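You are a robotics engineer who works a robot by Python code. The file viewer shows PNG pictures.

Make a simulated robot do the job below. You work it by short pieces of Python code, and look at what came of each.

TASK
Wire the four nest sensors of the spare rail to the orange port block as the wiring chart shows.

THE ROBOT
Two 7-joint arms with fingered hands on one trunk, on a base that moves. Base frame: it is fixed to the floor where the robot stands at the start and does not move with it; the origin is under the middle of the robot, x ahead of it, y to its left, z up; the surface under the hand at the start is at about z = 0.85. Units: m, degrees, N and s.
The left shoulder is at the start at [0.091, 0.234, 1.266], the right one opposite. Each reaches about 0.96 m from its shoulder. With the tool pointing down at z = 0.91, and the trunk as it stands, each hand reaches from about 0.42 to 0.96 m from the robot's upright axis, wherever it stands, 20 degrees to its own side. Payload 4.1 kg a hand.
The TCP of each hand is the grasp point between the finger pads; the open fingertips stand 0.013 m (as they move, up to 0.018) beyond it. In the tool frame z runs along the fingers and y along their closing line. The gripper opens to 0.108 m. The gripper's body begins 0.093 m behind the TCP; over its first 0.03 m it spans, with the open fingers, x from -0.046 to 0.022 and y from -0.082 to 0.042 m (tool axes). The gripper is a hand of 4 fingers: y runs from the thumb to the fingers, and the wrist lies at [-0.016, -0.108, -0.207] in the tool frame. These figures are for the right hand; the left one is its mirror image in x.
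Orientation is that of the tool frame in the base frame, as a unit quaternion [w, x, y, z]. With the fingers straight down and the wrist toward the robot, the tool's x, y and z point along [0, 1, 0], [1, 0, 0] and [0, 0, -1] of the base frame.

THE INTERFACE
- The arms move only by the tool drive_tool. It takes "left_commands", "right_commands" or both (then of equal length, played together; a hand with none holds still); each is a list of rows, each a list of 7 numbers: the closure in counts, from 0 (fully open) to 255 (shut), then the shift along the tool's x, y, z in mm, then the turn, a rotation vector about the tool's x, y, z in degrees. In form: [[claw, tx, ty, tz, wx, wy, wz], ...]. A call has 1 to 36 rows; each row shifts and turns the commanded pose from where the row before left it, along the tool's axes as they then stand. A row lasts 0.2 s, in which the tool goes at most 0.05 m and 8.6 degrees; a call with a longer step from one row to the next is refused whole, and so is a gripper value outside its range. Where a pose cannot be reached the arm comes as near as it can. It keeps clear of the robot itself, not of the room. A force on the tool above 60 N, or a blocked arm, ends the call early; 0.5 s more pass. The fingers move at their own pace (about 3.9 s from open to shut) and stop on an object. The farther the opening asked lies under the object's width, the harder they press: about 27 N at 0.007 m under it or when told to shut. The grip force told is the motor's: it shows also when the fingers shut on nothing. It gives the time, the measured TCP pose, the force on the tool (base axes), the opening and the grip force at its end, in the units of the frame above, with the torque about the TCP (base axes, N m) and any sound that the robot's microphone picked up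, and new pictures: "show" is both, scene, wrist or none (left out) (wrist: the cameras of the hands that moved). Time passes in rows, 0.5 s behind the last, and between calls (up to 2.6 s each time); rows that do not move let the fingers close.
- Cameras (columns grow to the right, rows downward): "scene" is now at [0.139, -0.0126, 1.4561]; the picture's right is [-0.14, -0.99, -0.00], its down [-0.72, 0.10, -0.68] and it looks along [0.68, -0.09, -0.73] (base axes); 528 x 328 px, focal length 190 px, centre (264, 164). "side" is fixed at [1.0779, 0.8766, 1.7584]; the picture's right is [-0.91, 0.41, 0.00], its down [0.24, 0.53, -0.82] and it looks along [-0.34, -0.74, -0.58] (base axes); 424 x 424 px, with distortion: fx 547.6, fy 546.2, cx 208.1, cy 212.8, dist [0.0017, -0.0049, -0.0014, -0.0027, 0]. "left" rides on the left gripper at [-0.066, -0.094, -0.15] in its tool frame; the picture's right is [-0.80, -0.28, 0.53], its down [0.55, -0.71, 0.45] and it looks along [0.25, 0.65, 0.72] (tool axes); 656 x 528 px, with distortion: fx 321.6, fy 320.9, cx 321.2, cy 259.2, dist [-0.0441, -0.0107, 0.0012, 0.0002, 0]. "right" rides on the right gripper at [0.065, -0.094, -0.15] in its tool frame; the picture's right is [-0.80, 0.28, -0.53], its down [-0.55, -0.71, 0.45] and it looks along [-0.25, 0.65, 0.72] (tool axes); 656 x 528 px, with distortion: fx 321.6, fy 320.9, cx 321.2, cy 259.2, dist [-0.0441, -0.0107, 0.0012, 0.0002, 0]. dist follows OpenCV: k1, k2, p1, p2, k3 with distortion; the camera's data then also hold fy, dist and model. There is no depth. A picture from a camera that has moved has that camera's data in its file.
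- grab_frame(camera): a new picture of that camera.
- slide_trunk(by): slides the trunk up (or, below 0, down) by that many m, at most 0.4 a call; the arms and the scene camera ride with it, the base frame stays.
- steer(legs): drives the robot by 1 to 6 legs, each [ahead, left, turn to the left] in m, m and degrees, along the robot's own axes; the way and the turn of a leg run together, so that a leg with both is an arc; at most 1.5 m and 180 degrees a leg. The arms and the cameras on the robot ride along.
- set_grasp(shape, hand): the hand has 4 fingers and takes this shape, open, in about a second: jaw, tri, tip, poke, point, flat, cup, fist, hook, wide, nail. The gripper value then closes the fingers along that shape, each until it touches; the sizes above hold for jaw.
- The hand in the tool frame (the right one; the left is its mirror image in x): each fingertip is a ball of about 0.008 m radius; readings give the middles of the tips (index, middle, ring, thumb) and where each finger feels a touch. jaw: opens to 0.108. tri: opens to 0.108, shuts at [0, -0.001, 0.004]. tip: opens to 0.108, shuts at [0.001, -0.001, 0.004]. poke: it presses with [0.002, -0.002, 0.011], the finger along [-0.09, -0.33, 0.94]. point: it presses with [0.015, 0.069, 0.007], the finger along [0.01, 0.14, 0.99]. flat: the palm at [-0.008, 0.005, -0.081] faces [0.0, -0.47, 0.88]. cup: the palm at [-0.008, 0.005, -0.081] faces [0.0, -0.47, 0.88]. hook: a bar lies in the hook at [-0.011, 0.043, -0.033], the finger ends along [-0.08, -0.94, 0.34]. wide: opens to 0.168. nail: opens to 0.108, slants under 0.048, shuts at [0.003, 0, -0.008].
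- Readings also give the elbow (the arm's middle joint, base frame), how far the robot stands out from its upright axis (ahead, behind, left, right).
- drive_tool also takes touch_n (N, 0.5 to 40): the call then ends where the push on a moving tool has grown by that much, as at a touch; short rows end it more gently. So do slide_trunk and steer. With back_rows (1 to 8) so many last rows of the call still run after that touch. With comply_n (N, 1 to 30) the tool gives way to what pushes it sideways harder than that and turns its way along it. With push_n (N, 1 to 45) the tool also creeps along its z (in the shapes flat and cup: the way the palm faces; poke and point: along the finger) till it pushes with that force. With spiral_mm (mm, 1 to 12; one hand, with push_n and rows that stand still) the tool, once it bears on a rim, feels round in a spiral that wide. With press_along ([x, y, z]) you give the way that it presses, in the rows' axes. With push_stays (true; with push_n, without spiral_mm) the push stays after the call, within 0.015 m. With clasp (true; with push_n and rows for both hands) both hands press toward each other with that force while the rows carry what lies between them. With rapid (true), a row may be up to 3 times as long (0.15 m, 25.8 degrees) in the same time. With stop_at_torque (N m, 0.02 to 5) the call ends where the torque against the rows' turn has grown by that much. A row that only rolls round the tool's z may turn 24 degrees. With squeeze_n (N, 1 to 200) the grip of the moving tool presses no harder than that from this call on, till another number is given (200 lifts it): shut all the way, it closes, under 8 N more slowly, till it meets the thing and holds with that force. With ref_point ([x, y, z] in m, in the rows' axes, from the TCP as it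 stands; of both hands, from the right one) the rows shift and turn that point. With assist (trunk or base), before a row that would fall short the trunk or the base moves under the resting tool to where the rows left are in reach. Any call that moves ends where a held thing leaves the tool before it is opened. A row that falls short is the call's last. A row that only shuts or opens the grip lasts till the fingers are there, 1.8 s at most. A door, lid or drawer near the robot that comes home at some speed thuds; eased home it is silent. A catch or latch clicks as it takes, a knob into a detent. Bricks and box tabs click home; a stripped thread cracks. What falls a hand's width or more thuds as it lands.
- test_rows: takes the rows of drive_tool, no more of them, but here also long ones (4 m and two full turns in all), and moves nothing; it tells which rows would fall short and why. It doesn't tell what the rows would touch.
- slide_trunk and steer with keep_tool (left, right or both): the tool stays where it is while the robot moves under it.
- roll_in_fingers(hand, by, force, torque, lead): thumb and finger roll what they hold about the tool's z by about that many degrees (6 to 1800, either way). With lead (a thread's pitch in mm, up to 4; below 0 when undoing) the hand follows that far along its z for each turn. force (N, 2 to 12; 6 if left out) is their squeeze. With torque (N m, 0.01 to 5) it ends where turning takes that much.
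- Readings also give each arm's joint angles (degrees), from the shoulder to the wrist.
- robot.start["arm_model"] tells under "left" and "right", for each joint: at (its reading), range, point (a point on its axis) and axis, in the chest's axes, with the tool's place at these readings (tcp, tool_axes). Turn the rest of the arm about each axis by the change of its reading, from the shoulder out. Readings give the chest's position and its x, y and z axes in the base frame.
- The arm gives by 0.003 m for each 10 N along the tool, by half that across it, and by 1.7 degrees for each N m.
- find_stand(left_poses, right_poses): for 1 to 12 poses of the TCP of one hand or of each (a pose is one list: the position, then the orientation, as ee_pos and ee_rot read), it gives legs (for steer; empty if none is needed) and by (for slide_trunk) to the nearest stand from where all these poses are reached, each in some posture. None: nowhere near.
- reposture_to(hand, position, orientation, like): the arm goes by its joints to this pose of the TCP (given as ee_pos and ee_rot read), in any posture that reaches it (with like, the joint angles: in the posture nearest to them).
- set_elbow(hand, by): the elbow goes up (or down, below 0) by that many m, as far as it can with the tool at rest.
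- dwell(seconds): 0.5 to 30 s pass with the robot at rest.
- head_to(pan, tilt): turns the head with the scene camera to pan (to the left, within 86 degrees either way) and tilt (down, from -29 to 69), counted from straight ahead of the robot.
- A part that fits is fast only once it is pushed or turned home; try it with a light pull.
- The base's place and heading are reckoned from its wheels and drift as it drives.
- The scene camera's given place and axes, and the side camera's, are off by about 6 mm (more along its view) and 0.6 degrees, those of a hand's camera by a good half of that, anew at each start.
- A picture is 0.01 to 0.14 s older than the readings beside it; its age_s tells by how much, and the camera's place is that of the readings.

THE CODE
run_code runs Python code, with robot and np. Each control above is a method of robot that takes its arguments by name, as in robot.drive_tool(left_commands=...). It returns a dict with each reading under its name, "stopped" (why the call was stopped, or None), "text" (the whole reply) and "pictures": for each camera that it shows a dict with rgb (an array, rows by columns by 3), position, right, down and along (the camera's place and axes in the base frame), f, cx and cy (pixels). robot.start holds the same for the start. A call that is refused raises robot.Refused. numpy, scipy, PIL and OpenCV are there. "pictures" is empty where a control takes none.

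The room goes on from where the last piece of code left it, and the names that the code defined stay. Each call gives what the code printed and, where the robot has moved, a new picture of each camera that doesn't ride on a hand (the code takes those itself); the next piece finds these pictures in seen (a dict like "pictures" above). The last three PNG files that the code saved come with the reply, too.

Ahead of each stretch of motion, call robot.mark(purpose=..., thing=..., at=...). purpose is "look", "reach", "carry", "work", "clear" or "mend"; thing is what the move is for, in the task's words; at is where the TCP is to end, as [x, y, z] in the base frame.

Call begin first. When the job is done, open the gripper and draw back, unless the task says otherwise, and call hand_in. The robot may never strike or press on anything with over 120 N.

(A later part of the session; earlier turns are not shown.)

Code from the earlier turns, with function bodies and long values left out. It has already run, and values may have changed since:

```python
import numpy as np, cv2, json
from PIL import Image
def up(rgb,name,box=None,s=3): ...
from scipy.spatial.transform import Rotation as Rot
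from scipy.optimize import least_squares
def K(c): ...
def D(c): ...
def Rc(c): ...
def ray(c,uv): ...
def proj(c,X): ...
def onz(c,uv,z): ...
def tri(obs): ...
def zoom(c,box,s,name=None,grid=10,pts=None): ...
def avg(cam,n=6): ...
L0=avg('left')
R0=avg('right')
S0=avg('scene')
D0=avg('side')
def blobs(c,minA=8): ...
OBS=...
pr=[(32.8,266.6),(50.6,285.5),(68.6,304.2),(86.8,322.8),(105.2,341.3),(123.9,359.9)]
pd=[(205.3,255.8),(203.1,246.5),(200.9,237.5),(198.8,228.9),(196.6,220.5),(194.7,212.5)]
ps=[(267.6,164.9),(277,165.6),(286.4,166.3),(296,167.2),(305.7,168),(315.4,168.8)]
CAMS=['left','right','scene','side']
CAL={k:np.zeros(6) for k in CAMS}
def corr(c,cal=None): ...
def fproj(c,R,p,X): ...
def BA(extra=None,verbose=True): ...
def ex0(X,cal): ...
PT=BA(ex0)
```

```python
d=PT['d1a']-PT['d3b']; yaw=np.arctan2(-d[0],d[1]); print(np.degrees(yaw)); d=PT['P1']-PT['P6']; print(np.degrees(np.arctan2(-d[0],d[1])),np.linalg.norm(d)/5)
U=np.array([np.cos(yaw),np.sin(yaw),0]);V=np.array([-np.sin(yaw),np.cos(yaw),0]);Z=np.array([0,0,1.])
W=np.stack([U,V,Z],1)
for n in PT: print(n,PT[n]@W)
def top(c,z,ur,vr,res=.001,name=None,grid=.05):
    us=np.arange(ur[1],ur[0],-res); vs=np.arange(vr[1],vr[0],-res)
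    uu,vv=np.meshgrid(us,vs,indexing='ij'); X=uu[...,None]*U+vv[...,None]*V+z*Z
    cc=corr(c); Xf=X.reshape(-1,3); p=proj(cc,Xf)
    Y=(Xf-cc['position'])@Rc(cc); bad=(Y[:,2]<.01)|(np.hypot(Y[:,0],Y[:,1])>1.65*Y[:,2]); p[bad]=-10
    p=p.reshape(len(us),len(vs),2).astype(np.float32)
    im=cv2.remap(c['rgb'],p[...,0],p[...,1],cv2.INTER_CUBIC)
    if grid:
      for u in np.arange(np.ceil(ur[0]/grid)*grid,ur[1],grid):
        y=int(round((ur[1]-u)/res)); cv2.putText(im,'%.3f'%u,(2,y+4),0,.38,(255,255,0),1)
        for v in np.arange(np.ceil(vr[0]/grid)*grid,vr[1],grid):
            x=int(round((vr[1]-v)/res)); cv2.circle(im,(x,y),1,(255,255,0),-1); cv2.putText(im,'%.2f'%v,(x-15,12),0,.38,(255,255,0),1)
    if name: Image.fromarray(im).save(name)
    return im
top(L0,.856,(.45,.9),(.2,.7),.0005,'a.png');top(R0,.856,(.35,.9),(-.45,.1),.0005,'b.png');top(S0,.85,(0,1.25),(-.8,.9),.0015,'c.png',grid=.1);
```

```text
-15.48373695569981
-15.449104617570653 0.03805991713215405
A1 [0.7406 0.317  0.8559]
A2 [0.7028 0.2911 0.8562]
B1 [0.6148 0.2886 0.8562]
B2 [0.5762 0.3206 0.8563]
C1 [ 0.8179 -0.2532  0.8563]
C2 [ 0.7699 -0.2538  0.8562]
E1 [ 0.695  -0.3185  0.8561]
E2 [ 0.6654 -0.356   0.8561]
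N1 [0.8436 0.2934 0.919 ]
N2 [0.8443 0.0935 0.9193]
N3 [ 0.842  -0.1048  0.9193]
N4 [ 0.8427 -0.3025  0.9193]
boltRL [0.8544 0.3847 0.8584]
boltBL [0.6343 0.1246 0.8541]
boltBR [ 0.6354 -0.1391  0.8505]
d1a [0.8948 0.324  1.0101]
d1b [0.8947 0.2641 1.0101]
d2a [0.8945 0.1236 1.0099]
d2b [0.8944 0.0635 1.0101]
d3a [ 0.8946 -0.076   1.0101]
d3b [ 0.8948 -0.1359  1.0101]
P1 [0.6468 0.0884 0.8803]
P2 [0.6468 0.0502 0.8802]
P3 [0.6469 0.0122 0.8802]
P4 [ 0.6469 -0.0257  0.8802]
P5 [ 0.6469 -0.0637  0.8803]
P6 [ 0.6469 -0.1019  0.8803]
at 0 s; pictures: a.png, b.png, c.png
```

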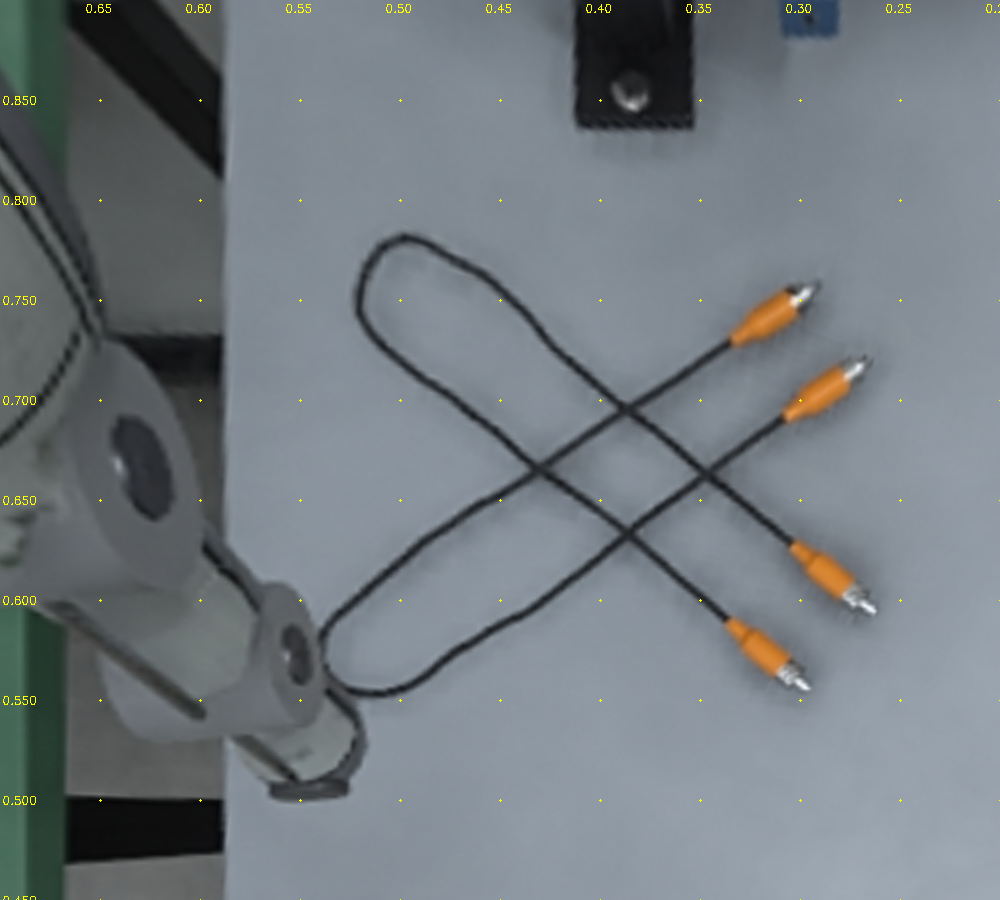

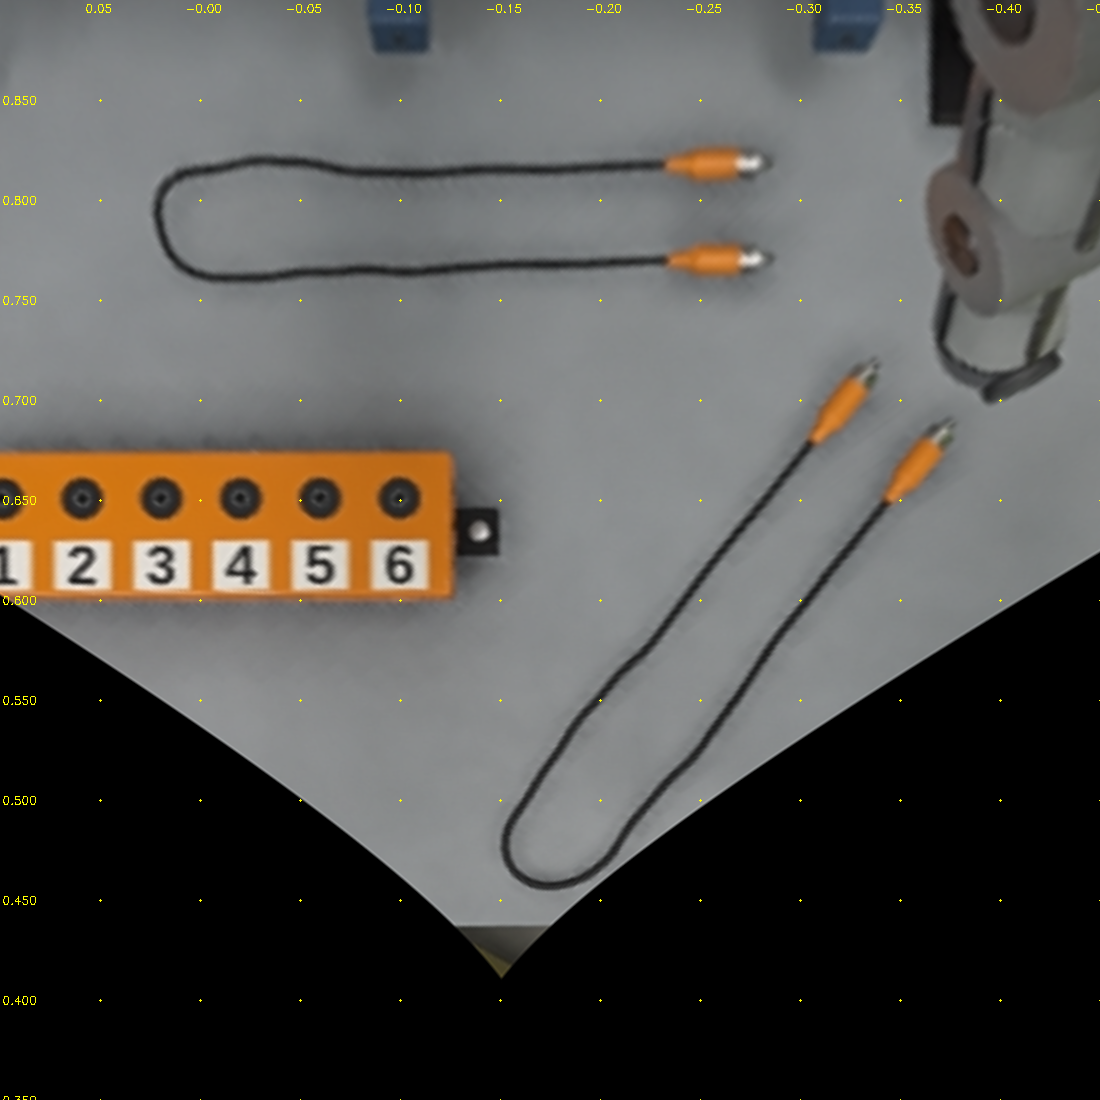

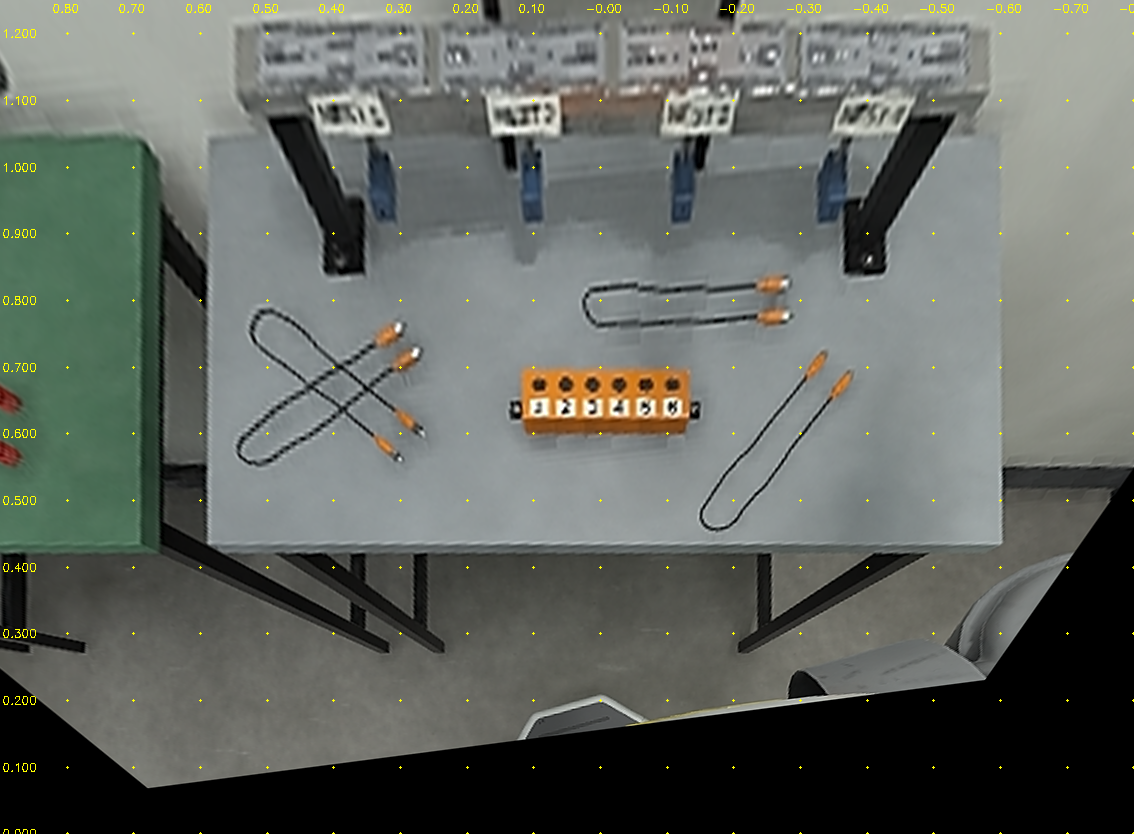

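```python
from scipy.spatial.transform import Slerp
ST=dict(robot.start)
def q2R(q): return Rot.from_quat([q[1],q[2],q[3],q[0]]).as_matrix()
def R2q(R): q=Rot.from_matrix(R).as_quat(); return [q[3],q[0],q[1],q[2]]
def pose(h,s=None):
    s=s or ST; return np.array(s[h+'_ee_pos'],float),q2R(s[h+'_ee_rot'])
def uv(u,v,z): return W@np.array([u,v,z])
def nrm(a): a=np.array(a,float); return a/np.linalg.norm(a)
SG={'left':-1,'right':1}
def Rgrip(h,a,th,back,s=1):
    # a: plug axis; back: unit vector across the axis toward the hand
    th=np.radians(th); a=nrm(a); back=nrm(back-a*(a@back))
    z=np.sin(th)*a-np.cos(th)*back; x=SG[h]*s*(np.cos(th)*a+np.sin(th)*back)
    return np.stack([x,np.cross(z,x),z],1)
def cnt(w): return float(np.clip(255*(1-w/.108),0,255))
def rowsof(p0,R0_,poses):
    rows=[]
    for p,R,c in poses:
        rows.append([float(c)]+(R0_.T@(p-p0)*1e3).tolist()+np.degrees(Rot.from_matrix(R0_.T@R).as_rotvec()).tolist()); p0,R0_=p,R
    return rows
def test(h,wps):
    p0,R=pose(h); r=robot.test_rows(**{h+'_commands':rowsof(p0,R,[(p,R,0) for p,R in wps])}); return r
AX={'A1':uv(.55,-.83,0),'A2':uv(.55,-.83,0),'B1':uv(-.61,-.79,0),'B2':uv(-.63,-.77,0),'C1':uv(0,-1,0),'C2':uv(0,-1,0),'E1':uv(.77,-.63,0),'E2':uv(.77,-.63,0)}
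th=28
for h,pl,t in [('left','A1','N1'),('left','A2','P5'),('left','B1','N2'),('left','B2','P2'),('left','C2','N3'),('left','C2','P6'),('right','E1','N4'),('right','E1','N3'),('right','E2','P3'),('right','E2','P6')]:
    Rg=Rgrip(h,AX[pl],th,Z); g=PT[pl]
    if t[0]=='N': Rt=Rgrip(h,U,th,Z); e=PT[t]-.02*U; pre=e-.04*U
    else: Rt=Rgrip(h,-Z,th,-U); e=PT[t]+.02*Z; pre=e+.06*Z
    r=test(h,[(g+.08*Z,Rg),(g,Rg),(g+.08*Z,Rg),(pre,Rt),(e,Rt)])
    print(h,pl,t,r['text'])
print(r.keys())
```

```text
left A1 N1 every row is in reach
left fingertips at the last pose, as now bent (base frame): [[0.897, 0.119, 0.923], [0.881, 0.123, 0.914], [0.864, 0.129, 0.909], [0.85, 0.005, 0.917]]
left A2 P5 every row is in reach
left fingertips at the last pose, as now bent (base frame): [[0.589, -0.293, 0.893], [0.598, -0.295, 0.91], [0.602, -0.298, 0.928], [0.627, -0.177, 0.908]]
left B1 N2 left hand would fall short: row 5 (row 5: the arm would meet the robot's body; short by 0.041 m and 1.0 degrees; no clear posture reaches the last pose from here; it does with the base 0.071 m ahead and -0.071 to the left; it does with the tool turned by [-24.0, -15.0, -10.0] degrees about the base axes; with assist the robot looks for a place from which the rows are in reach)
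left fingertips at the last pose, as now bent (base frame): [[0.845, -0.074, 0.923], [0.828, -0.069, 0.914], [0.812, -0.064, 0.909], [0.798, -0.187, 0.917]]
left B2 P2 every row is in reach
left fingertips at the last pose, as now bent (base frame): [[0.619, -0.183, 0.893], [0.628, -0.186, 0.91], [0.632, -0.188, 0.928], [0.657, -0.067, 0.908]]
left C2 N3 left hand would fall short: row 1, 2, 3, 4, 5 (row 1: the arm would meet the robot's body; short by 0.074 m and 3.0 degrees; no clear posture reaches the last pose from here; it does with the base 0.141 m ahead and -0.141 to the left; with assist the robot looks for a place from which the rows are in reach)
left fingertips at the last pose, as now bent (base frame): [[0.789, -0.264, 0.923], [0.773, -0.26, 0.914], [0.756, -0.254, 0.909], [0.742, -0.378, 0.917]]
left C2 P6 left hand would fall short: row 1, 2, 3, 4 (row 1: the arm would meet the robot's body; short by 0.074 m and 3.0 degrees; another posture of the arm reaches the last pose; with assist the robot looks for a place from which the rows are in reach)
left fingertips at the last pose, as now bent (base frame): [[0.579, -0.33, 0.893], [0.587, -0.332, 0.91], [0.592, -0.334, 0.928], [0.617, -0.214, 0.908]]
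right E1 N4 every row is in reach
right fingertips at the last pose, as now bent (base frame): [[0.705, -0.572, 0.923], [0.689, -0.568, 0.914], [0.672, -0.563, 0.909], [0.723, -0.45, 0.917]]
right E1 N3 every row is in reach
right fingertips at the last pose, as now bent (base frame): [[0.757, -0.381, 0.923], [0.741, -0.377, 0.914], [0.724, -0.373, 0.909], [0.776, -0.259, 0.917]]
right E2 P3 every row is in reach
right fingertips at the last pose, as now bent (base frame): [[0.642, -0.101, 0.893], [0.651, -0.103, 0.91], [0.656, -0.104, 0.928], [0.615, -0.22, 0.908]]
right E2 P6 every row is in reach
right fingertips at the last pose, as now bent (base frame): [[0.612, -0.211, 0.893], [0.621, -0.212, 0.91], [0.626, -0.214, 0.928], [0.585, -0.33, 0.908]]
dict_keys(['stopped', 'text', 'every row is in reach', 'right fingertips at the last pose, as now bent (base frame)', 'pictures'])
at 0 s; pictures: scene, side
```

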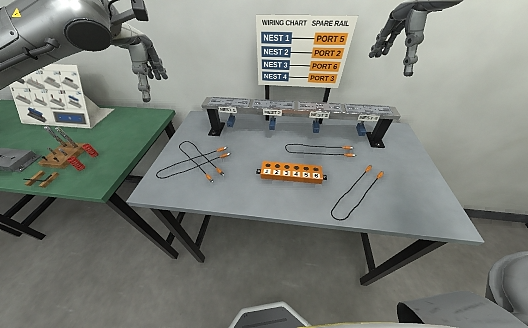

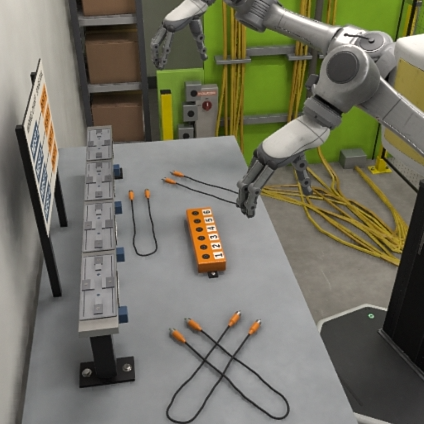

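```python
def seq(h,pl,t,th=28,hd=0):
    Rg=Rgrip(h,AX[pl],th,Z); g=PT[pl]
    if t[0]=='N': Rt=Rgrip(h,U,th,Z); e=PT[t]-.012*U; pre=e-.05*U
    else: Rt=Rgrip(h,-Z,th,-uv(np.cos(np.radians(hd)),np.sin(np.radians(hd)),0)); e=PT[t]+.015*Z; pre=e+.07*Z
    return [(g+.08*Z,Rg),(g,Rg),(g+.08*Z,Rg),(pre,Rt),(e,Rt),(pre+.05*Z,Rt)]
import re
def virt(h,wps,u0,v0,hd,dz=0):
    Rb=Rot.from_euler('z',hd,degrees=True).as_matrix(); b=uv(u0,v0,dz)
    t=test(h,[(Rb.T@(p-b),Rb.T@R) for p,R in wps])['text']; return t.split('\n')[0][:230]
for u0,v0,hd in [(.08,-.05,-15.5),(.1,-.06,-20),(.08,-.03,-25),(.08,-.06,-25),(.06,-.03,-30)]:
    print(u0,v0,hd)
    for h,a,b in [('left',('A1','N1'),('A2','P5')),('left',('B1','N2'),('B2','P2')),('left',('C2','N3'),('C1','P6')),('right',('E1','N4'),('E2','P3'))]:
        print('  ',h,a,b,virt(h,seq(h,*a)+seq(h,*b),u0,v0,hd))
```

```text
0.08 -0.05 -15.5
   left ('A1', 'N1') ('A2', 'P5') every row is in reach
   left ('B1', 'N2') ('B2', 'P2') every row is in reach
   left ('C2', 'N3') ('C1', 'P6') left hand would fall short: row 6 (row 6: the arm would meet the robot's body; short by 0.011 m and 0.0 degrees; another posture of the arm reaches the last pose; with assist the robot looks for a place from which the rows are in 
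   right ('E1', 'N4') ('E2', 'P3') every row is in reach
0.1 -0.06 -20
   left ('A1', 'N1') ('A2', 'P5') every row is in reach
   left ('B1', 'N2') ('B2', 'P2') every row is in reach
   left ('C2', 'N3') ('C1', 'P6') left hand would fall short: row 4, 6, 7 (row 4: the arm would meet the robot's body; short by 0.004 m and 2.0 degrees; another posture of the arm reaches the last pose; with assist the robot looks for a place from which the rows a
   right ('E1', 'N4') ('E2', 'P3') every row is in reach
0.08 -0.03 -25
   left ('A1', 'N1') ('A2', 'P5') every row is in reach
   left ('B1', 'N2') ('B2', 'P2') every row is in reach
   left ('C2', 'N3') ('C1', 'P6') left hand would fall short: row 6 (row 6: the arm would meet the robot's body; short by 0.018 m and 0.0 degrees; another posture of the arm reaches the last pose; with assist the robot looks for a place from which the rows are in 
   right ('E1', 'N4') ('E2', 'P3') every row is in reach
0.08 -0.06 -25
   left ('A1', 'N1') ('A2', 'P5') every row is in reach
   left ('B1', 'N2') ('B2', 'P2') every row is in reach
   left ('C2', 'N3') ('C1', 'P6') left hand would fall short: row 6 (row 6: the arm would meet the robot's body; short by 0.013 m and 0.0 degrees; another posture of the arm reaches the last pose; with assist the robot looks for a place from which the rows are in 
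   right ('E1', 'N4') ('E2', 'P3') every row is in reach
0.06 -0.03 -30
   left ('A1', 'N1') ('A2', 'P5') every row is in reach
   left ('B1', 'N2') ('B2', 'P2') every row is in reach
   left ('C2', 'N3') ('C1', 'P6') every row is in reach
   right ('E1', 'N4') ('E2', 'P3') every row is in reach
at 0 s; pictures: scene, side
```

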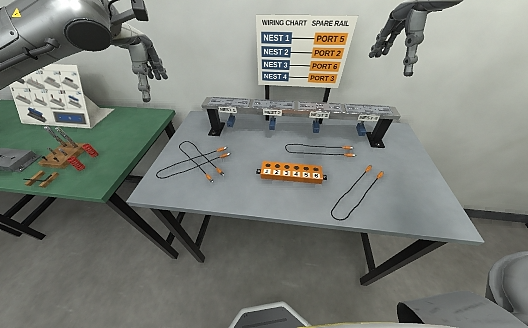

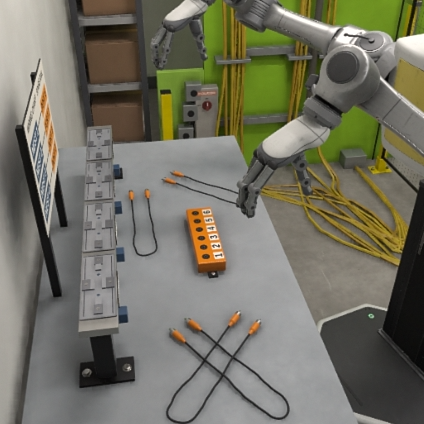

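```python
from scipy.ndimage import map_coordinates
def linecentre(c,p,n,z,half=.007):
    t=np.linspace(-half,half,57); X=uv(p[0],p[1],z)+t[:,None]*uv(n[0],n[1],0)
    q=proj(corr(c),X); g=map_coordinates(c['rgb'].astype(float).mean(2),[q[:,1],q[:,0]],order=3)
    w=np.clip((g.max()+g.min())/2+10-g,0,None); return (t*w).sum()/w.sum()
for nm,a,b in [('A1',(.728,.335),(.63,.487)),('A2',(.691,.308),(.59,.445)),('B1',(.628,.303),(.755,.447)),('B2',(.59,.335),(.715,.495))]:
    a=np.array(a);b=np.array(b);d=nrm(b-a);n=np.array([-d[1],d[0]]);o=[]
    for f in np.linspace(.04,1,17):
        p=a+(b-a)*f
        e=[linecentre(L0,p,n,z)-linecentre(D0,p,n,z) for z in (.851,.857)]
        o.append(851+6*e[0]/(e[0]-e[1]))
    print(nm,np.round(o,1))
```

```text
A1 [854.4 853.9 853.1 853.1 852.9 862.1 853.7 854.1 854.1 853.7 863.  854.4 852.7 852.9 852.3 851.4 850. ]
A2 [855.4 855.5 854.7 853.8 847.9 851.8 850.7 850.  849.3 856.4 848.8 849.1 849.1 849.1 849.  848.8 848.6]
B1 [852.5 851.8 851.7 848.8 853.  849.1 849.7 849.3 849.7 852.4 847.8 848.2 849.9 850.7 848.3 849.2 850.6]
B2 [854.4 855.1 855.2 852.8 853.3 846.3 852.6 852.1 851.4 853.2 849.6 850.5 850.  850.8 849.3 851.8 849.4]
at 0 s; pictures: none, as the robot has not moved
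```

```python
CL={'left':0.,'right':0.}
def brief(r,h):
    p,R=pose(h,r)
    print('t',r['t'],'stop',r['stopped'],'uvz',p@W,'F',np.array(r[h+'_force'])@W,'w',r[h+'_width'],'g',r[h+'_grip_force'],'\n  tips',r[h+'_fingertips'],'q',r[h+'_joint angles'])
    for k in r:
        if k not in robot.start: print('  ',k,':',r[k])
def path(h,wps,v=.035,w=7.,c=None,ease=True,start=None,nmin=1):
    # smooth path through waypoints (p,R); corners rounded
    p0,R0_=start or pose(h)
    ps=np.array([p0]+[x[0] for x in wps]); Rs=Rot.from_matrix([R0_]+[x[1] for x in wps])
    cost=[max(np.linalg.norm(ps[i+1]-ps[i])/(wps[i][2] if len(wps[i])>2 else v),np.degrees((Rs[i].inv()*Rs[i+1]).magnitude())/w,1e-3) for i in range(len(wps))]
    T=np.concatenate([[0],np.cumsum(cost)]); n=max(int(np.ceil(T[-1]+(1 if ease and T[-1]>1.5 else 0))),nmin)
    st=np.ones(n)
    if ease and n>=3: st[0]=st[-1]=.5
    ts=np.clip(np.cumsum(st)/st.sum()*T[-1],0,T[-1]); sl=Slerp(T,Rs); out=[]
    for i,t in enumerate(ts):
        hw=min(.7,t,T[-1]-t); tt=np.clip(t+np.linspace(-hw,hw,5),0,T[-1])
        p=np.array([np.interp(tt,T,ps[:,k]).mean() for k in range(3)])
        out.append((p,sl(tt).mean().as_matrix(),CL[h] if c is None else c))
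    return rowsof(p0,R0_,out)
def run(h,rows,quiet=False,**kw):
    global ST
    for i in range(0,len(rows),36):
        r=robot.drive_tool(**{h+'_commands':rows[i:i+36]},**kw); ST=r; CL[h]=rows[i:i+36][-1][0]
        if r['stopped']: break
    if not quiet: brief(r,h)
    return r
def go(h,wps,v=.035,w=7.,c=None,nmin=1,quiet=False,**kw): return run(h,path(h,wps,v,w,c,nmin=nmin),quiet,**kw)
FR=[]
def pic(cam,n=3):
    c=avg(cam,n); c['cam']=cam; c['st']={k:v for k,v in ST.items() if k!='pictures'}; FR.append(c); return c
hov=uv(.70,.30,.975)
robot.mark(purpose='reach',thing='plug of the first cable',at=hov.tolist())
ST=robot.set_grasp(shape='tip',hand='left'); brief(ST,'left')
r=go('left',[(hov,Rgrip('left',uv(.2,-.98,0),25,Z))],c=cnt(.032))
L1=pic('left'); zoom(L1,(0,0,656,528),2,'a.png',grid=50); print(L1['position'],L1['age_s'])
```

```text
t 0.9 stop None uvz [0.5648 0.3675 1.2346] F [ 1.622  0.138 -0.1  ] w 0.1038 g 0.2 
  tips [[-0.0007, 0.0601, 0.0039], [0.01, -0.0038, -0.0457], [0.0267, -0.0082, -0.0571], [0.0069, -0.0614, 0.0017]] q [77.5, 62.6, -47.0, 119.4, 68.7, -95.5, 68.4]
t 4.0 stop None uvz [0.7    0.301  0.9785] F [-0.2787 -0.4923 -1.2   ] w 0.0296 g 0.1 
  tips [[0.0006, 0.0241, 0.0044], [0.0086, -0.0046, -0.0512], [0.0265, -0.0083, -0.0598], [0.0017, -0.0246, 0.0028]] q [54.1, 42.7, -51.7, 95.2, 50.1, -56.1, 64.3]
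   left joints allow a turn about the tool's z of : [100.0, -120.0]
[0.6631 0.1145 1.1435] 0.114
at 4 s; pictures: scene, side, a.png
```

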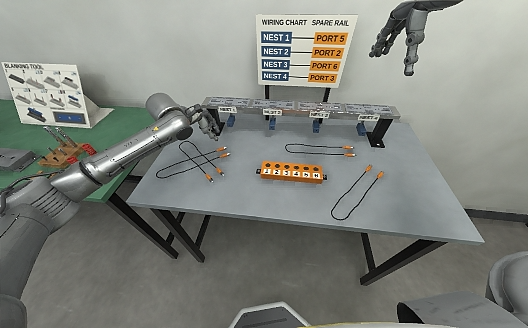

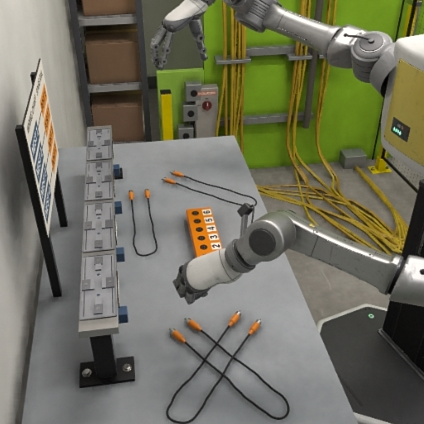

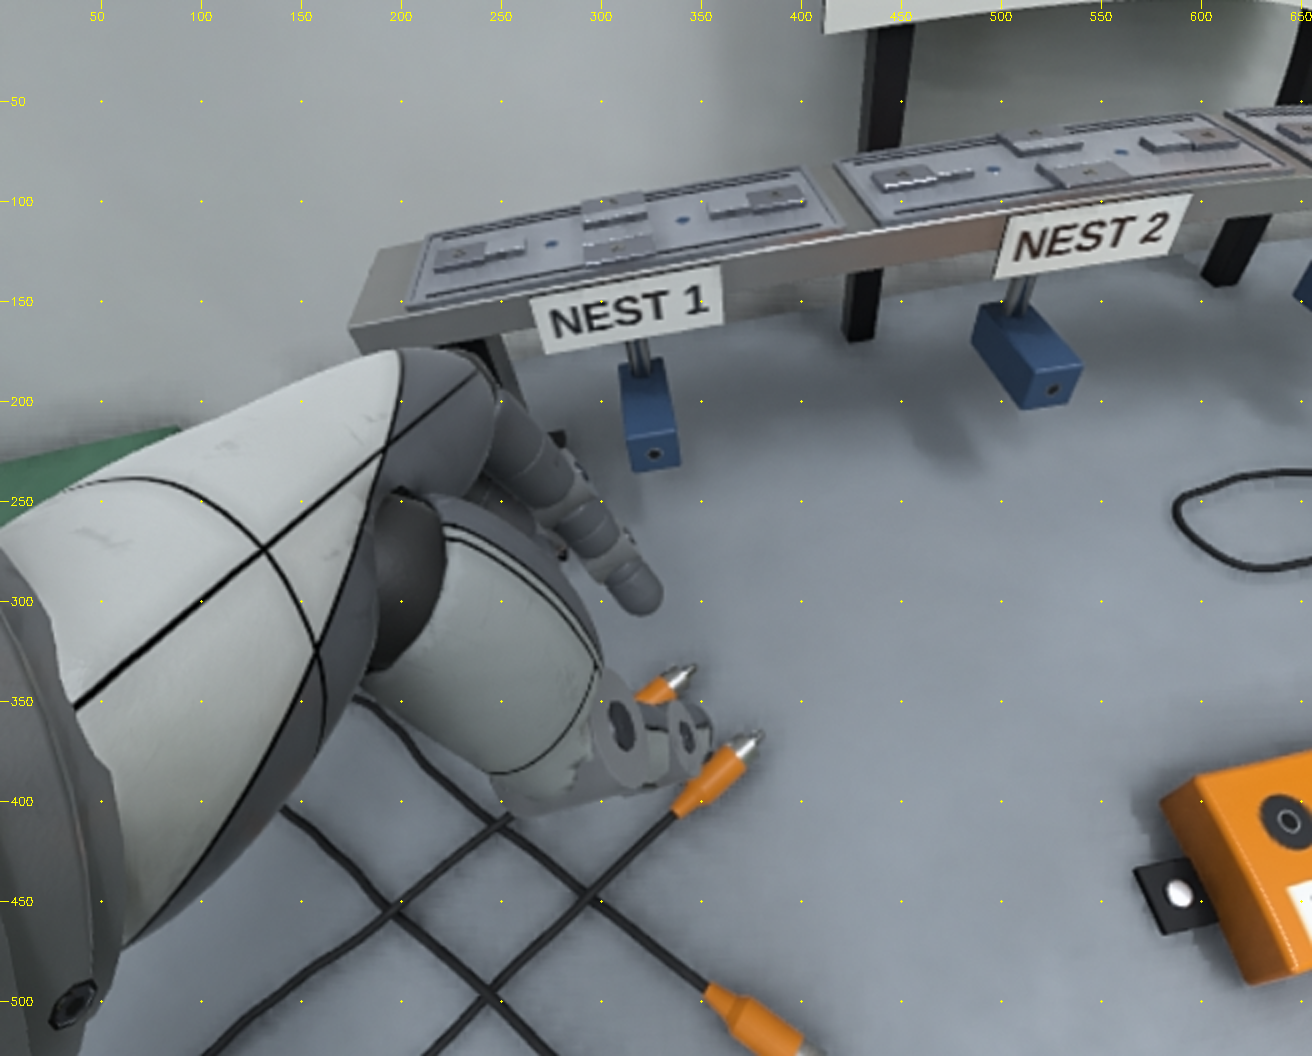

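```python
L1=pic('left',8); print(L1['position'])
def gam(c,g=.5,k=1.):
    c2=dict(c); c2['rgb']=np.clip(255*(k*c['rgb']/255.)**g,0,255).astype(np.uint8); return c2
zoom(gam(L1,.7,2),(170,390,320,520),7,'a.png',grid=0)
def mont(ims,name,ncol=3):
    H=max(i.shape[0] for i in ims);Wd=max(i.shape[1] for i in ims); nr=-(-len(ims)//ncol)
    o=np.zeros((nr*(H+4),min(ncol,len(ims))*(Wd+4),3),np.uint8)
    for k,i in enumerate(ims): o[k//ncol*(H+4):k//ncol*(H+4)+i.shape[0],k%ncol*(Wd+4):k%ncol*(Wd+4)+i.shape[1]]=i
    Image.fromarray(o).save(name)
def zat(c,X,r=20,s=10,pts=None,mark=True):
    q=proj(corr(c),X)[0]; return zoom(c,(q[0]-r,q[1]-r,q[0]+r,q[1]+r),s,pts=(proj(corr(c),np.array(pts)) if pts is not None else [q]) if mark else None,grid=5 if s>=10 else 10)
mont([zat(gam(L1,.8),PT[n]) for n in ('N1','N2','P1','boltBL','d1a','d1b','d2a','d2b')],'b.png')
zoom(L1,(310,320,400,420),10,'c.png')
```

```text
[0.6631 0.1145 1.1435]
at 4 s; pictures: a.png, b.png, c.png
```

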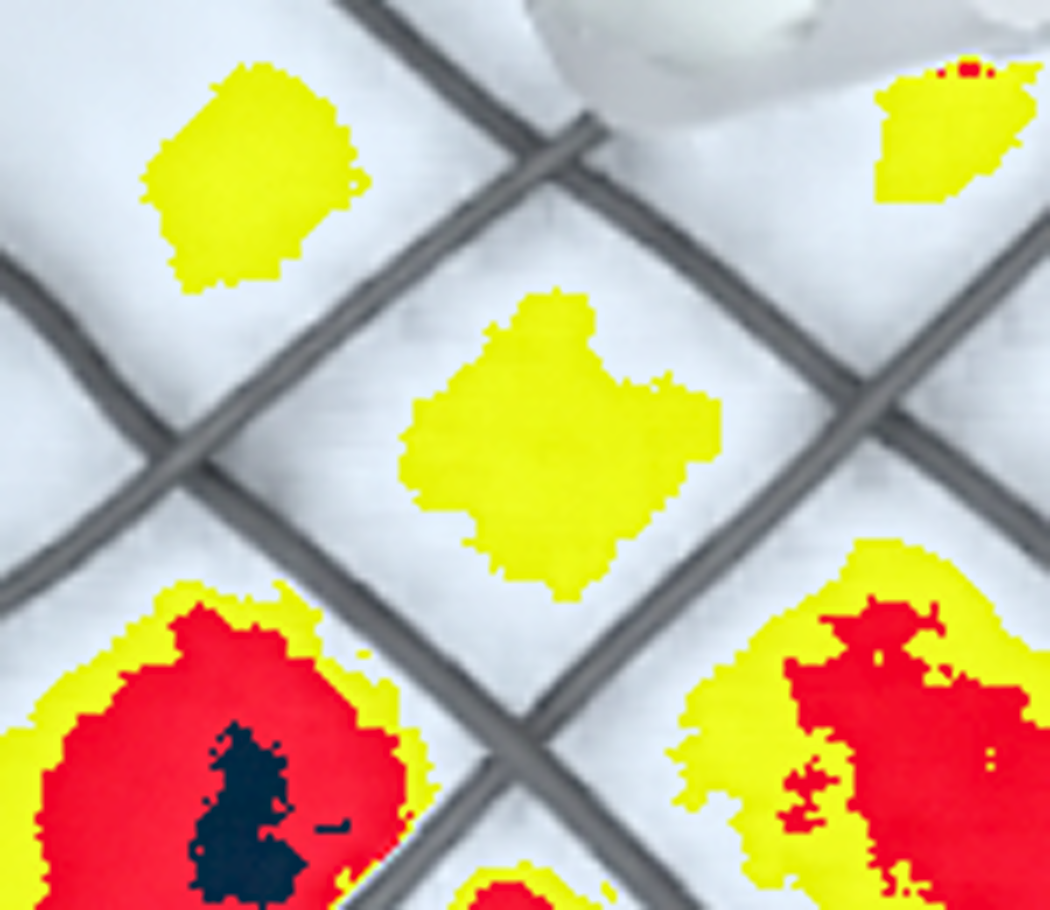

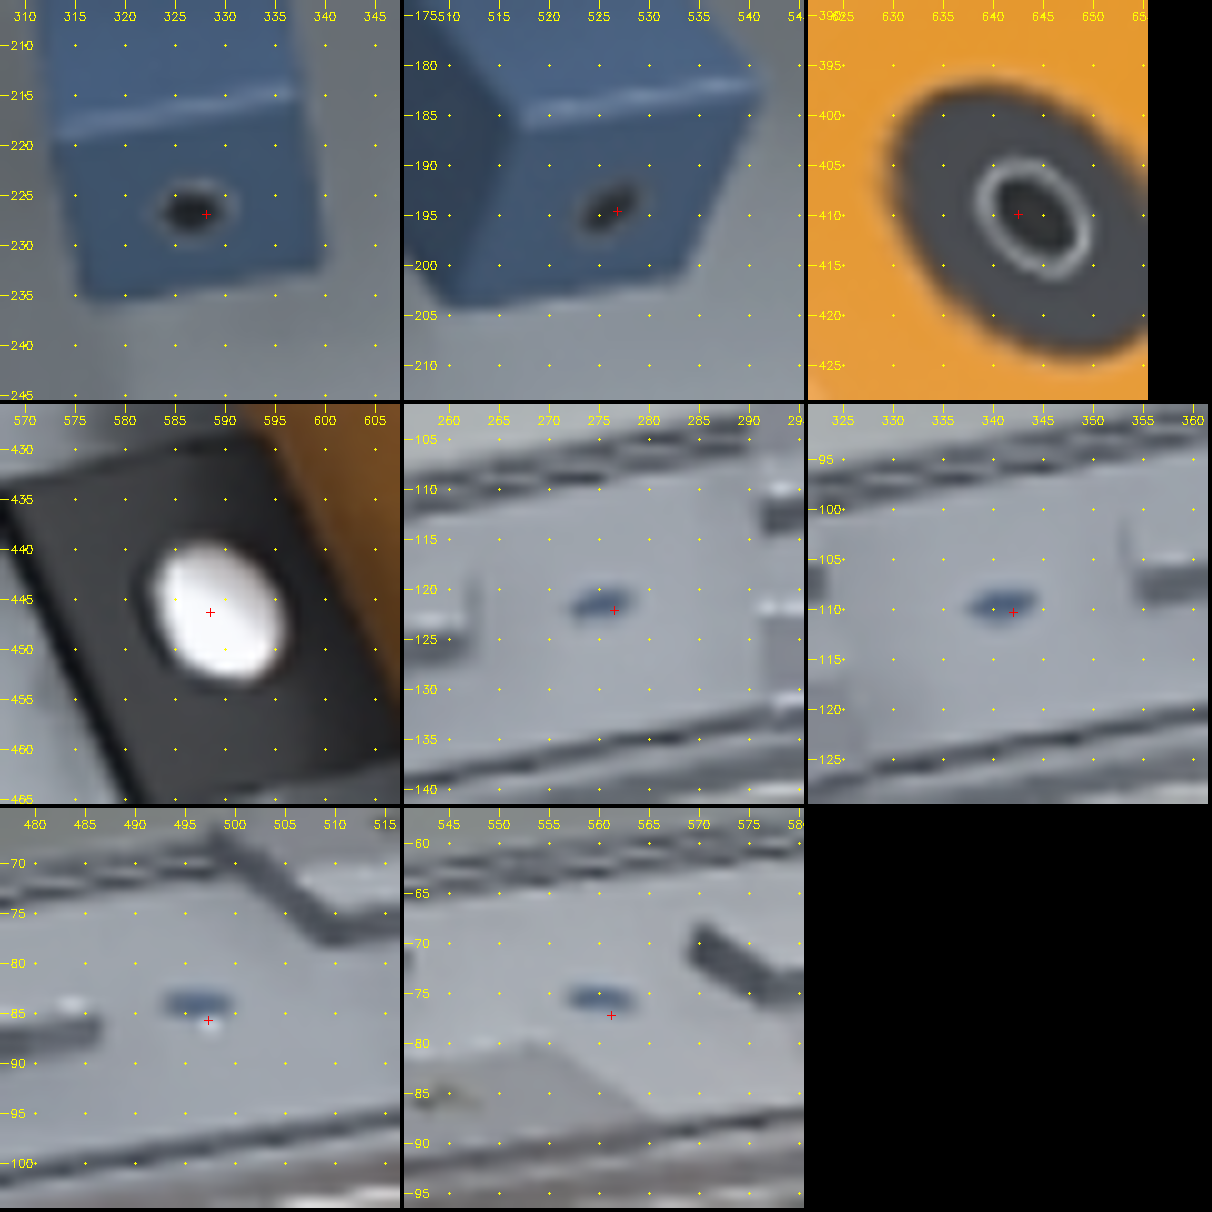

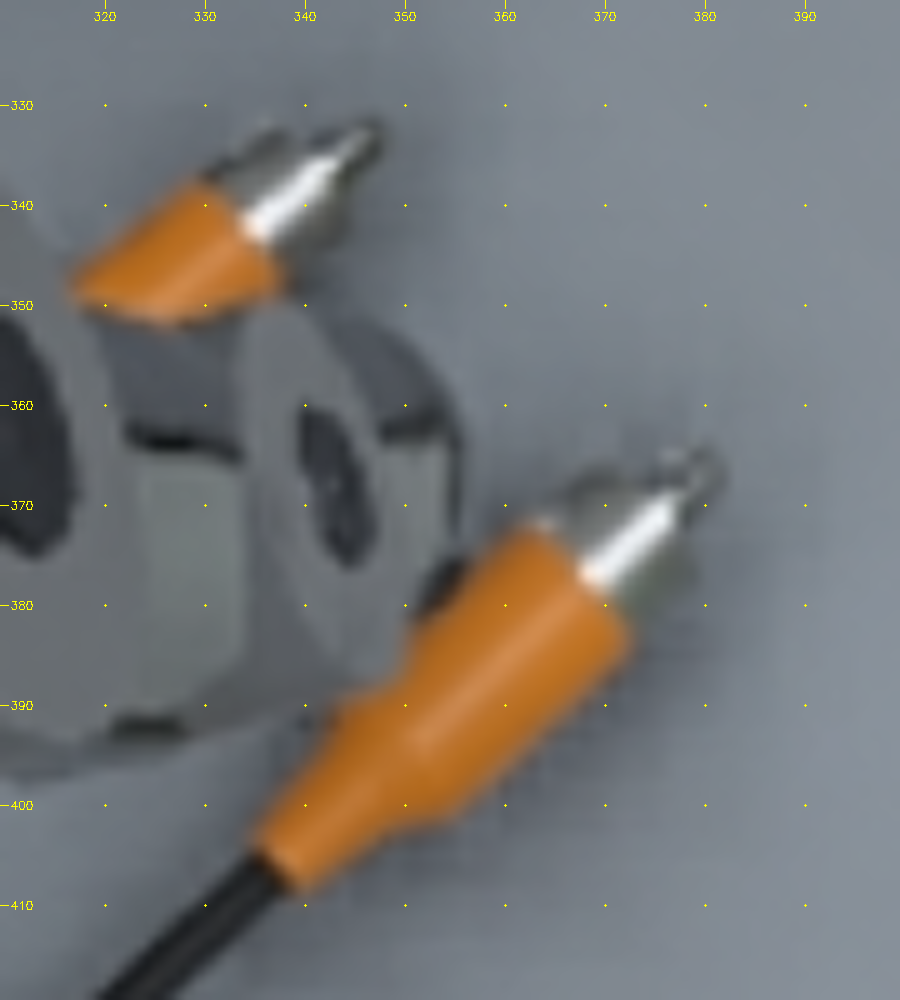

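```python
def gam(c,g=.5,k=1.):
    c2=dict(c); c2['rgb']=np.clip(255*(k*c['rgb'].astype(float)/255.)**g,0,255).astype(np.uint8); return c2
for n,q in dict(N1=(326.8,226.7),N2=(525.9,194.3),P1=(644,410.2),boltBL=(589.3,446.4),d1a=(275.2,121.4),d1b=(340.9,109.6),d2a=(496.4,84.1),d2b=(560.1,75.5)).items(): OBS[n].append((L1,q,.3))
print(blobs(L1))
OBS['A2'].append((L1,[b[0] for b in blobs(L1) if abs(b[0][0]-355)<8 and abs(b[0][1]-390)<8][0],.7))
PT=BA(ex0)
from scipy.spatial import ConvexHull
def oedges(c,q,r):
    x0,y0=int(max(q[0]-r,0)),int(max(q[1]-r,0)); im=c['rgb'][y0:int(q[1]+r),x0:int(q[0]+r)].astype(np.float32)
    o=im[...,0]-im[...,2]; s=4; o=cv2.resize(o,None,fx=s,fy=s,interpolation=cv2.INTER_CUBIC)
    hi=cv2.dilate(o,np.ones((17,17))); lo=np.median(o[o<25]) if (o<25).any() else 0
    m=((o>(hi+lo)/2)&(hi>55)).astype(np.uint8)
    cs,_=cv2.findContours(m,cv2.RETR_LIST,cv2.CHAIN_APPROX_NONE)
    E=np.concatenate([k[:,0] for k in cs if len(k)>20]).astype(float)
    E=E[(E[:,0]>1)&(E[:,1]>1)&(E[:,0]<m.shape[1]-2)&(E[:,1]<m.shape[0]-2)][::2]
    return (E+.5)/s-.5+[x0,y0]
DIM=dict(rb=.0068,lb=.025,rr=.004,lr=.012,rc=.0058,lc=.008,rp=.002,lp=.010)
def cylhull(cc,p,a,s0,s1,r):
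    b=nrm(np.cross(a,[.3,.5,.81])); e=np.cross(a,b); t=np.linspace(0,2*np.pi,32,endpoint=False)
    ring=r*(np.cos(t)[:,None]*b+np.sin(t)[:,None]*e); q=proj(cc,np.concatenate([p+s0*a+ring,p+s1*a+ring])); return q,ConvexHull(q)
def sdist(cc,p,a,E,d=DIM):
    o=[]
    for s0,s1,r in ((-d['lb']/2,d['lb']/2,d['rb']),(-d['lb']/2-d['lr'],0,d['rr'])):
        q,H=cylhull(cc,p,a,s0,s1,r); o.append((E@H.equations[:,:2].T+H.equations[:,2]).max(1))
    return np.minimum(*o)+.12
def drawplug(c,p,a,r=50,s=8,E=None,extra=None,name=None):
    cc=corr(c); q=proj(cc,p+.005*a)[0]; x0,y0=int(max(q[0]-r,0)),int(max(q[1]-r,0)); d=DIM
    im=zoom(c,(x0,y0,q[0]+r,q[1]+r),s,pts=None if extra is None else proj(cc,np.array(extra)))
    h=d['lb']/2
    for s0,s1,rr in ((-h,h,d['rb']),(-h-d['lr'],-h,d['rr']),(h,h+d['lc'],d['rc']),(h+d['lc'],h+d['lc']+d['lp'],d['rp'])):
        qq,H=cylhull(cc,p,a,s0,s1,rr); cv2.polylines(im,[((qq[H.vertices]-[x0,y0]+.5)*s).astype(np.int32)],True,(0,255,0),1)
    if E is not None:
        for e in E: cv2.circle(im,tuple(((e-[x0,y0]+.5)*s).astype(int).tolist()),1,(0,0,255),-1)
    if name: Image.fromarray(im).save(name)
    return im
def near(c,p,a,r,tol):
    cc=corr(c); E=oedges(c,proj(cc,p)[0],r); return E[np.abs(sdist(cc,p,a,E))<tol]
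p=PT['A2']+.004*AX['A2'];a=nrm(AX['A2'])
views=[(corr(c),near(c,p,a,40,3)) for c in (L1,L0,D0)]
def f(v):
    d=dict(DIM,rb=v[5],lb=v[6],rr=v[7],lr=v[8]); aa=nrm(a+v[3]*np.cross(Z,a)*30+v[4]*Z*30)
    return np.concatenate([sdist(cc,v[:3],aa,E,d) for cc,E in views])
s=least_squares(f,list(p)+[0,0,.0068,.025,.004,.012],x_scale=.001,diff_step=None,loss='cauchy',f_scale=.4); print(s.x,s.x[:3]@W)
DIM.update(rb=s.x[5],lb=s.x[6],rr=s.x[7],lr=s.x[8]); aa=nrm(a+s.x[3]*np.cross(Z,a)*30+s.x[4]*Z*30); print(aa@W)
mont([drawplug(c,s.x[:3],aa,r,sc) for c,r,sc in ((L1,35,8),(L0,20,14),(D0,20,14))],'a.png',2)
```

```text
[(array([327.7, 346. ]), np.int32(169)), (array([354.4, 390.4]), np.int32(581)), (array([627.4, 427.8]), np.int32(4606)), (array([376.6, 511.4]), np.int32(909))]
cost 21.83923217623176
left [-1.0778  1.005   2.4449] [ 0.0212 -0.2868 -0.0622] [1.6804 1.6881 1.9291]
right [ 0.2763 -1.0554 -1.1031] [ 0.1104 -0.0494 -0.2324] [1.6597 1.7217 1.9416]
scene [-2.7893  3.6464  2.2831] [-0.8526 -0.7076  0.6914] [3.193  3.6717 2.7956]
side [-0.3541  0.2926  5.6003] [-0.0165  0.1858  0.0995] [3.1264 2.6376 4.4544]
A1 [0.798  0.1098 0.857 ] [2.4 1.9 2.1] [(-0.0, -0.3), (-0.2, -0.1), (0.3, -0.1)]
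A2 [0.7544 0.0951 0.8573] [2.2 1.7 2.1] [(0.2, -0.1), (-0.2, -0.1), (0.6, 0.3), (0.1, -0.4)]
B1 [0.6696 0.1157 0.8573] [2.2 1.8 2.1] [(0.1, 0.2), (-0.1, -0.2), (-0.3, 0.0)]
B2 [0.6409 0.1568 0.8575] [2.2 1.9 2.1] [(0.0, 0.2), (0.1, 0.1), (-0.4, 0.2)]
C1 [ 0.7211 -0.4596  0.8574] [2.4 2.2 2.1] [(0.1, 0.1), (-0.1, -0.2), (0.0, 0.3)]
C2 [ 0.6747 -0.4475  0.8573] [2.3 2.2 2.1] [(-0.0, -0.0), (0.3, -0.3), (0.1, 0.3)]
E1 [ 0.5855 -0.4899  0.8572] [2.3 2.3 2.1] [(-0.0, -0.1), (-0.1, 0.1), (-0.0, -0.3)]
E2 [ 0.5471 -0.5181  0.8572] [2.3 2.4 2.1] [(0.1, -0.1), (-0.0, 0.1), (0.3, -0.2)]
N1 [0.8912 0.0598 0.919 ] [2.3 1.6 1.8] [(0.4, 0.2), (0.2, -0.4), (-0.7, 0.3), (-0.0, -0.0)]
N2 [ 0.8389 -0.1327  0.9191] [2.1 1.5 1.7] [(-0.2, -0.0), (-0.0, 0.1), (-0.3, 0.5), (0.0, -0.0)]
N3 [ 0.7842 -0.3234  0.9192] [2.4 1.8 1.9] [(0.1, -0.1), (-0.0, 0.4)]
N4 [ 0.7323 -0.5142  0.9192] [2.5 2.4 1.9] [(0.0, -0.2), (0.2, 0.6)]
boltRL [0.9255 0.1447 0.8593] [2.5 1.9 2.2] [(-0.4, -0.2), (-0.2, 0.4), (0.0, -0.0), (0.4, -0.2)]
boltBL [ 0.6449 -0.0469  0.8563] [2.  1.7 2.4] [(0.2, 0.0), (-0.2, -0.4), (0.4, -0.5), (-0.1, 0.1)]
boltBR [ 0.5758 -0.3016  0.8514] [2.3 1.8 4.5] [(0.1, 0.2), (-0.7, -0.3)]
d1a [0.9484 0.0753 1.0103] [2.3 1.6 1.6] [(-0.0, 0.1), (-0.1, -0.1), (-0.0, -0.0)]
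d1b [0.9322 0.0178 1.0103] [2.2 1.5 1.6] [(0.1, 0.3), (0.2, 0.1), (0.1, -0.0), (-0.0, -0.1)]
d2a [ 0.8952 -0.1172  1.0103] [2.2 1.4 1.5] [(-0.2, -0.0), (-0.0, -0.0), (-0.3, -0.5), (0.1, 0.1)]
d2b [ 0.8795 -0.1749  1.0104] [2.1 1.4 1.4] [(-0.0, -0.1), (-0.1, -0.1), (-0.7, -0.4), (0.1, 0.1)]
d3a [ 0.8422 -0.3097  1.0103] [2.3 1.7 1.6] [(0.1, -0.0), (0.1, 0.1)]
d3b [ 0.8264 -0.3674  1.0103] [2.3 1.8 1.6] [(0.0, 0.0), (0.0, 0.0)]
P1 [ 0.6468 -0.0858  0.8813] [2.  1.6 1.9] [(-0.0, 0.1), (0.0, 0.1), (0.0, -0.1), (-0.0, -0.0)]
P2 [ 0.6368 -0.1225  0.8812] [2.1 1.6 2. ] [(-0.1, -0.0), (-0.1, -0.0), (0.1, -0.0)]
P3 [ 0.6268 -0.159   0.8812] [2.1 1.6 2. ] [(-0.1, -0.0), (-0.1, -0.1), (0.1, 0.1)]
P4 [ 0.6168 -0.1955  0.8812] [2.1 1.6 2. ] [(-0.1, -0.0), (-0.1, -0.1), (0.1, 0.0)]
P5 [ 0.6068 -0.2321  0.8812] [2.1 1.7 2. ] [(0.0, -0.0), (0.0, 0.0), (0.1, 0.0)]
P6 [ 0.5966 -0.2689  0.8812] [2.1 1.7 2. ] [(-0.0, -0.1), (-0.0, 0.0), (0.2, 0.0)]
[ 0.7554  0.0919  0.8576  0.0009 -0.0021  0.0065  0.023   0.0037  0.0114] [0.7034 0.2902 0.8576]
[ 0.5737 -0.8168 -0.0614]
at 4 s; pictures: a.png
```

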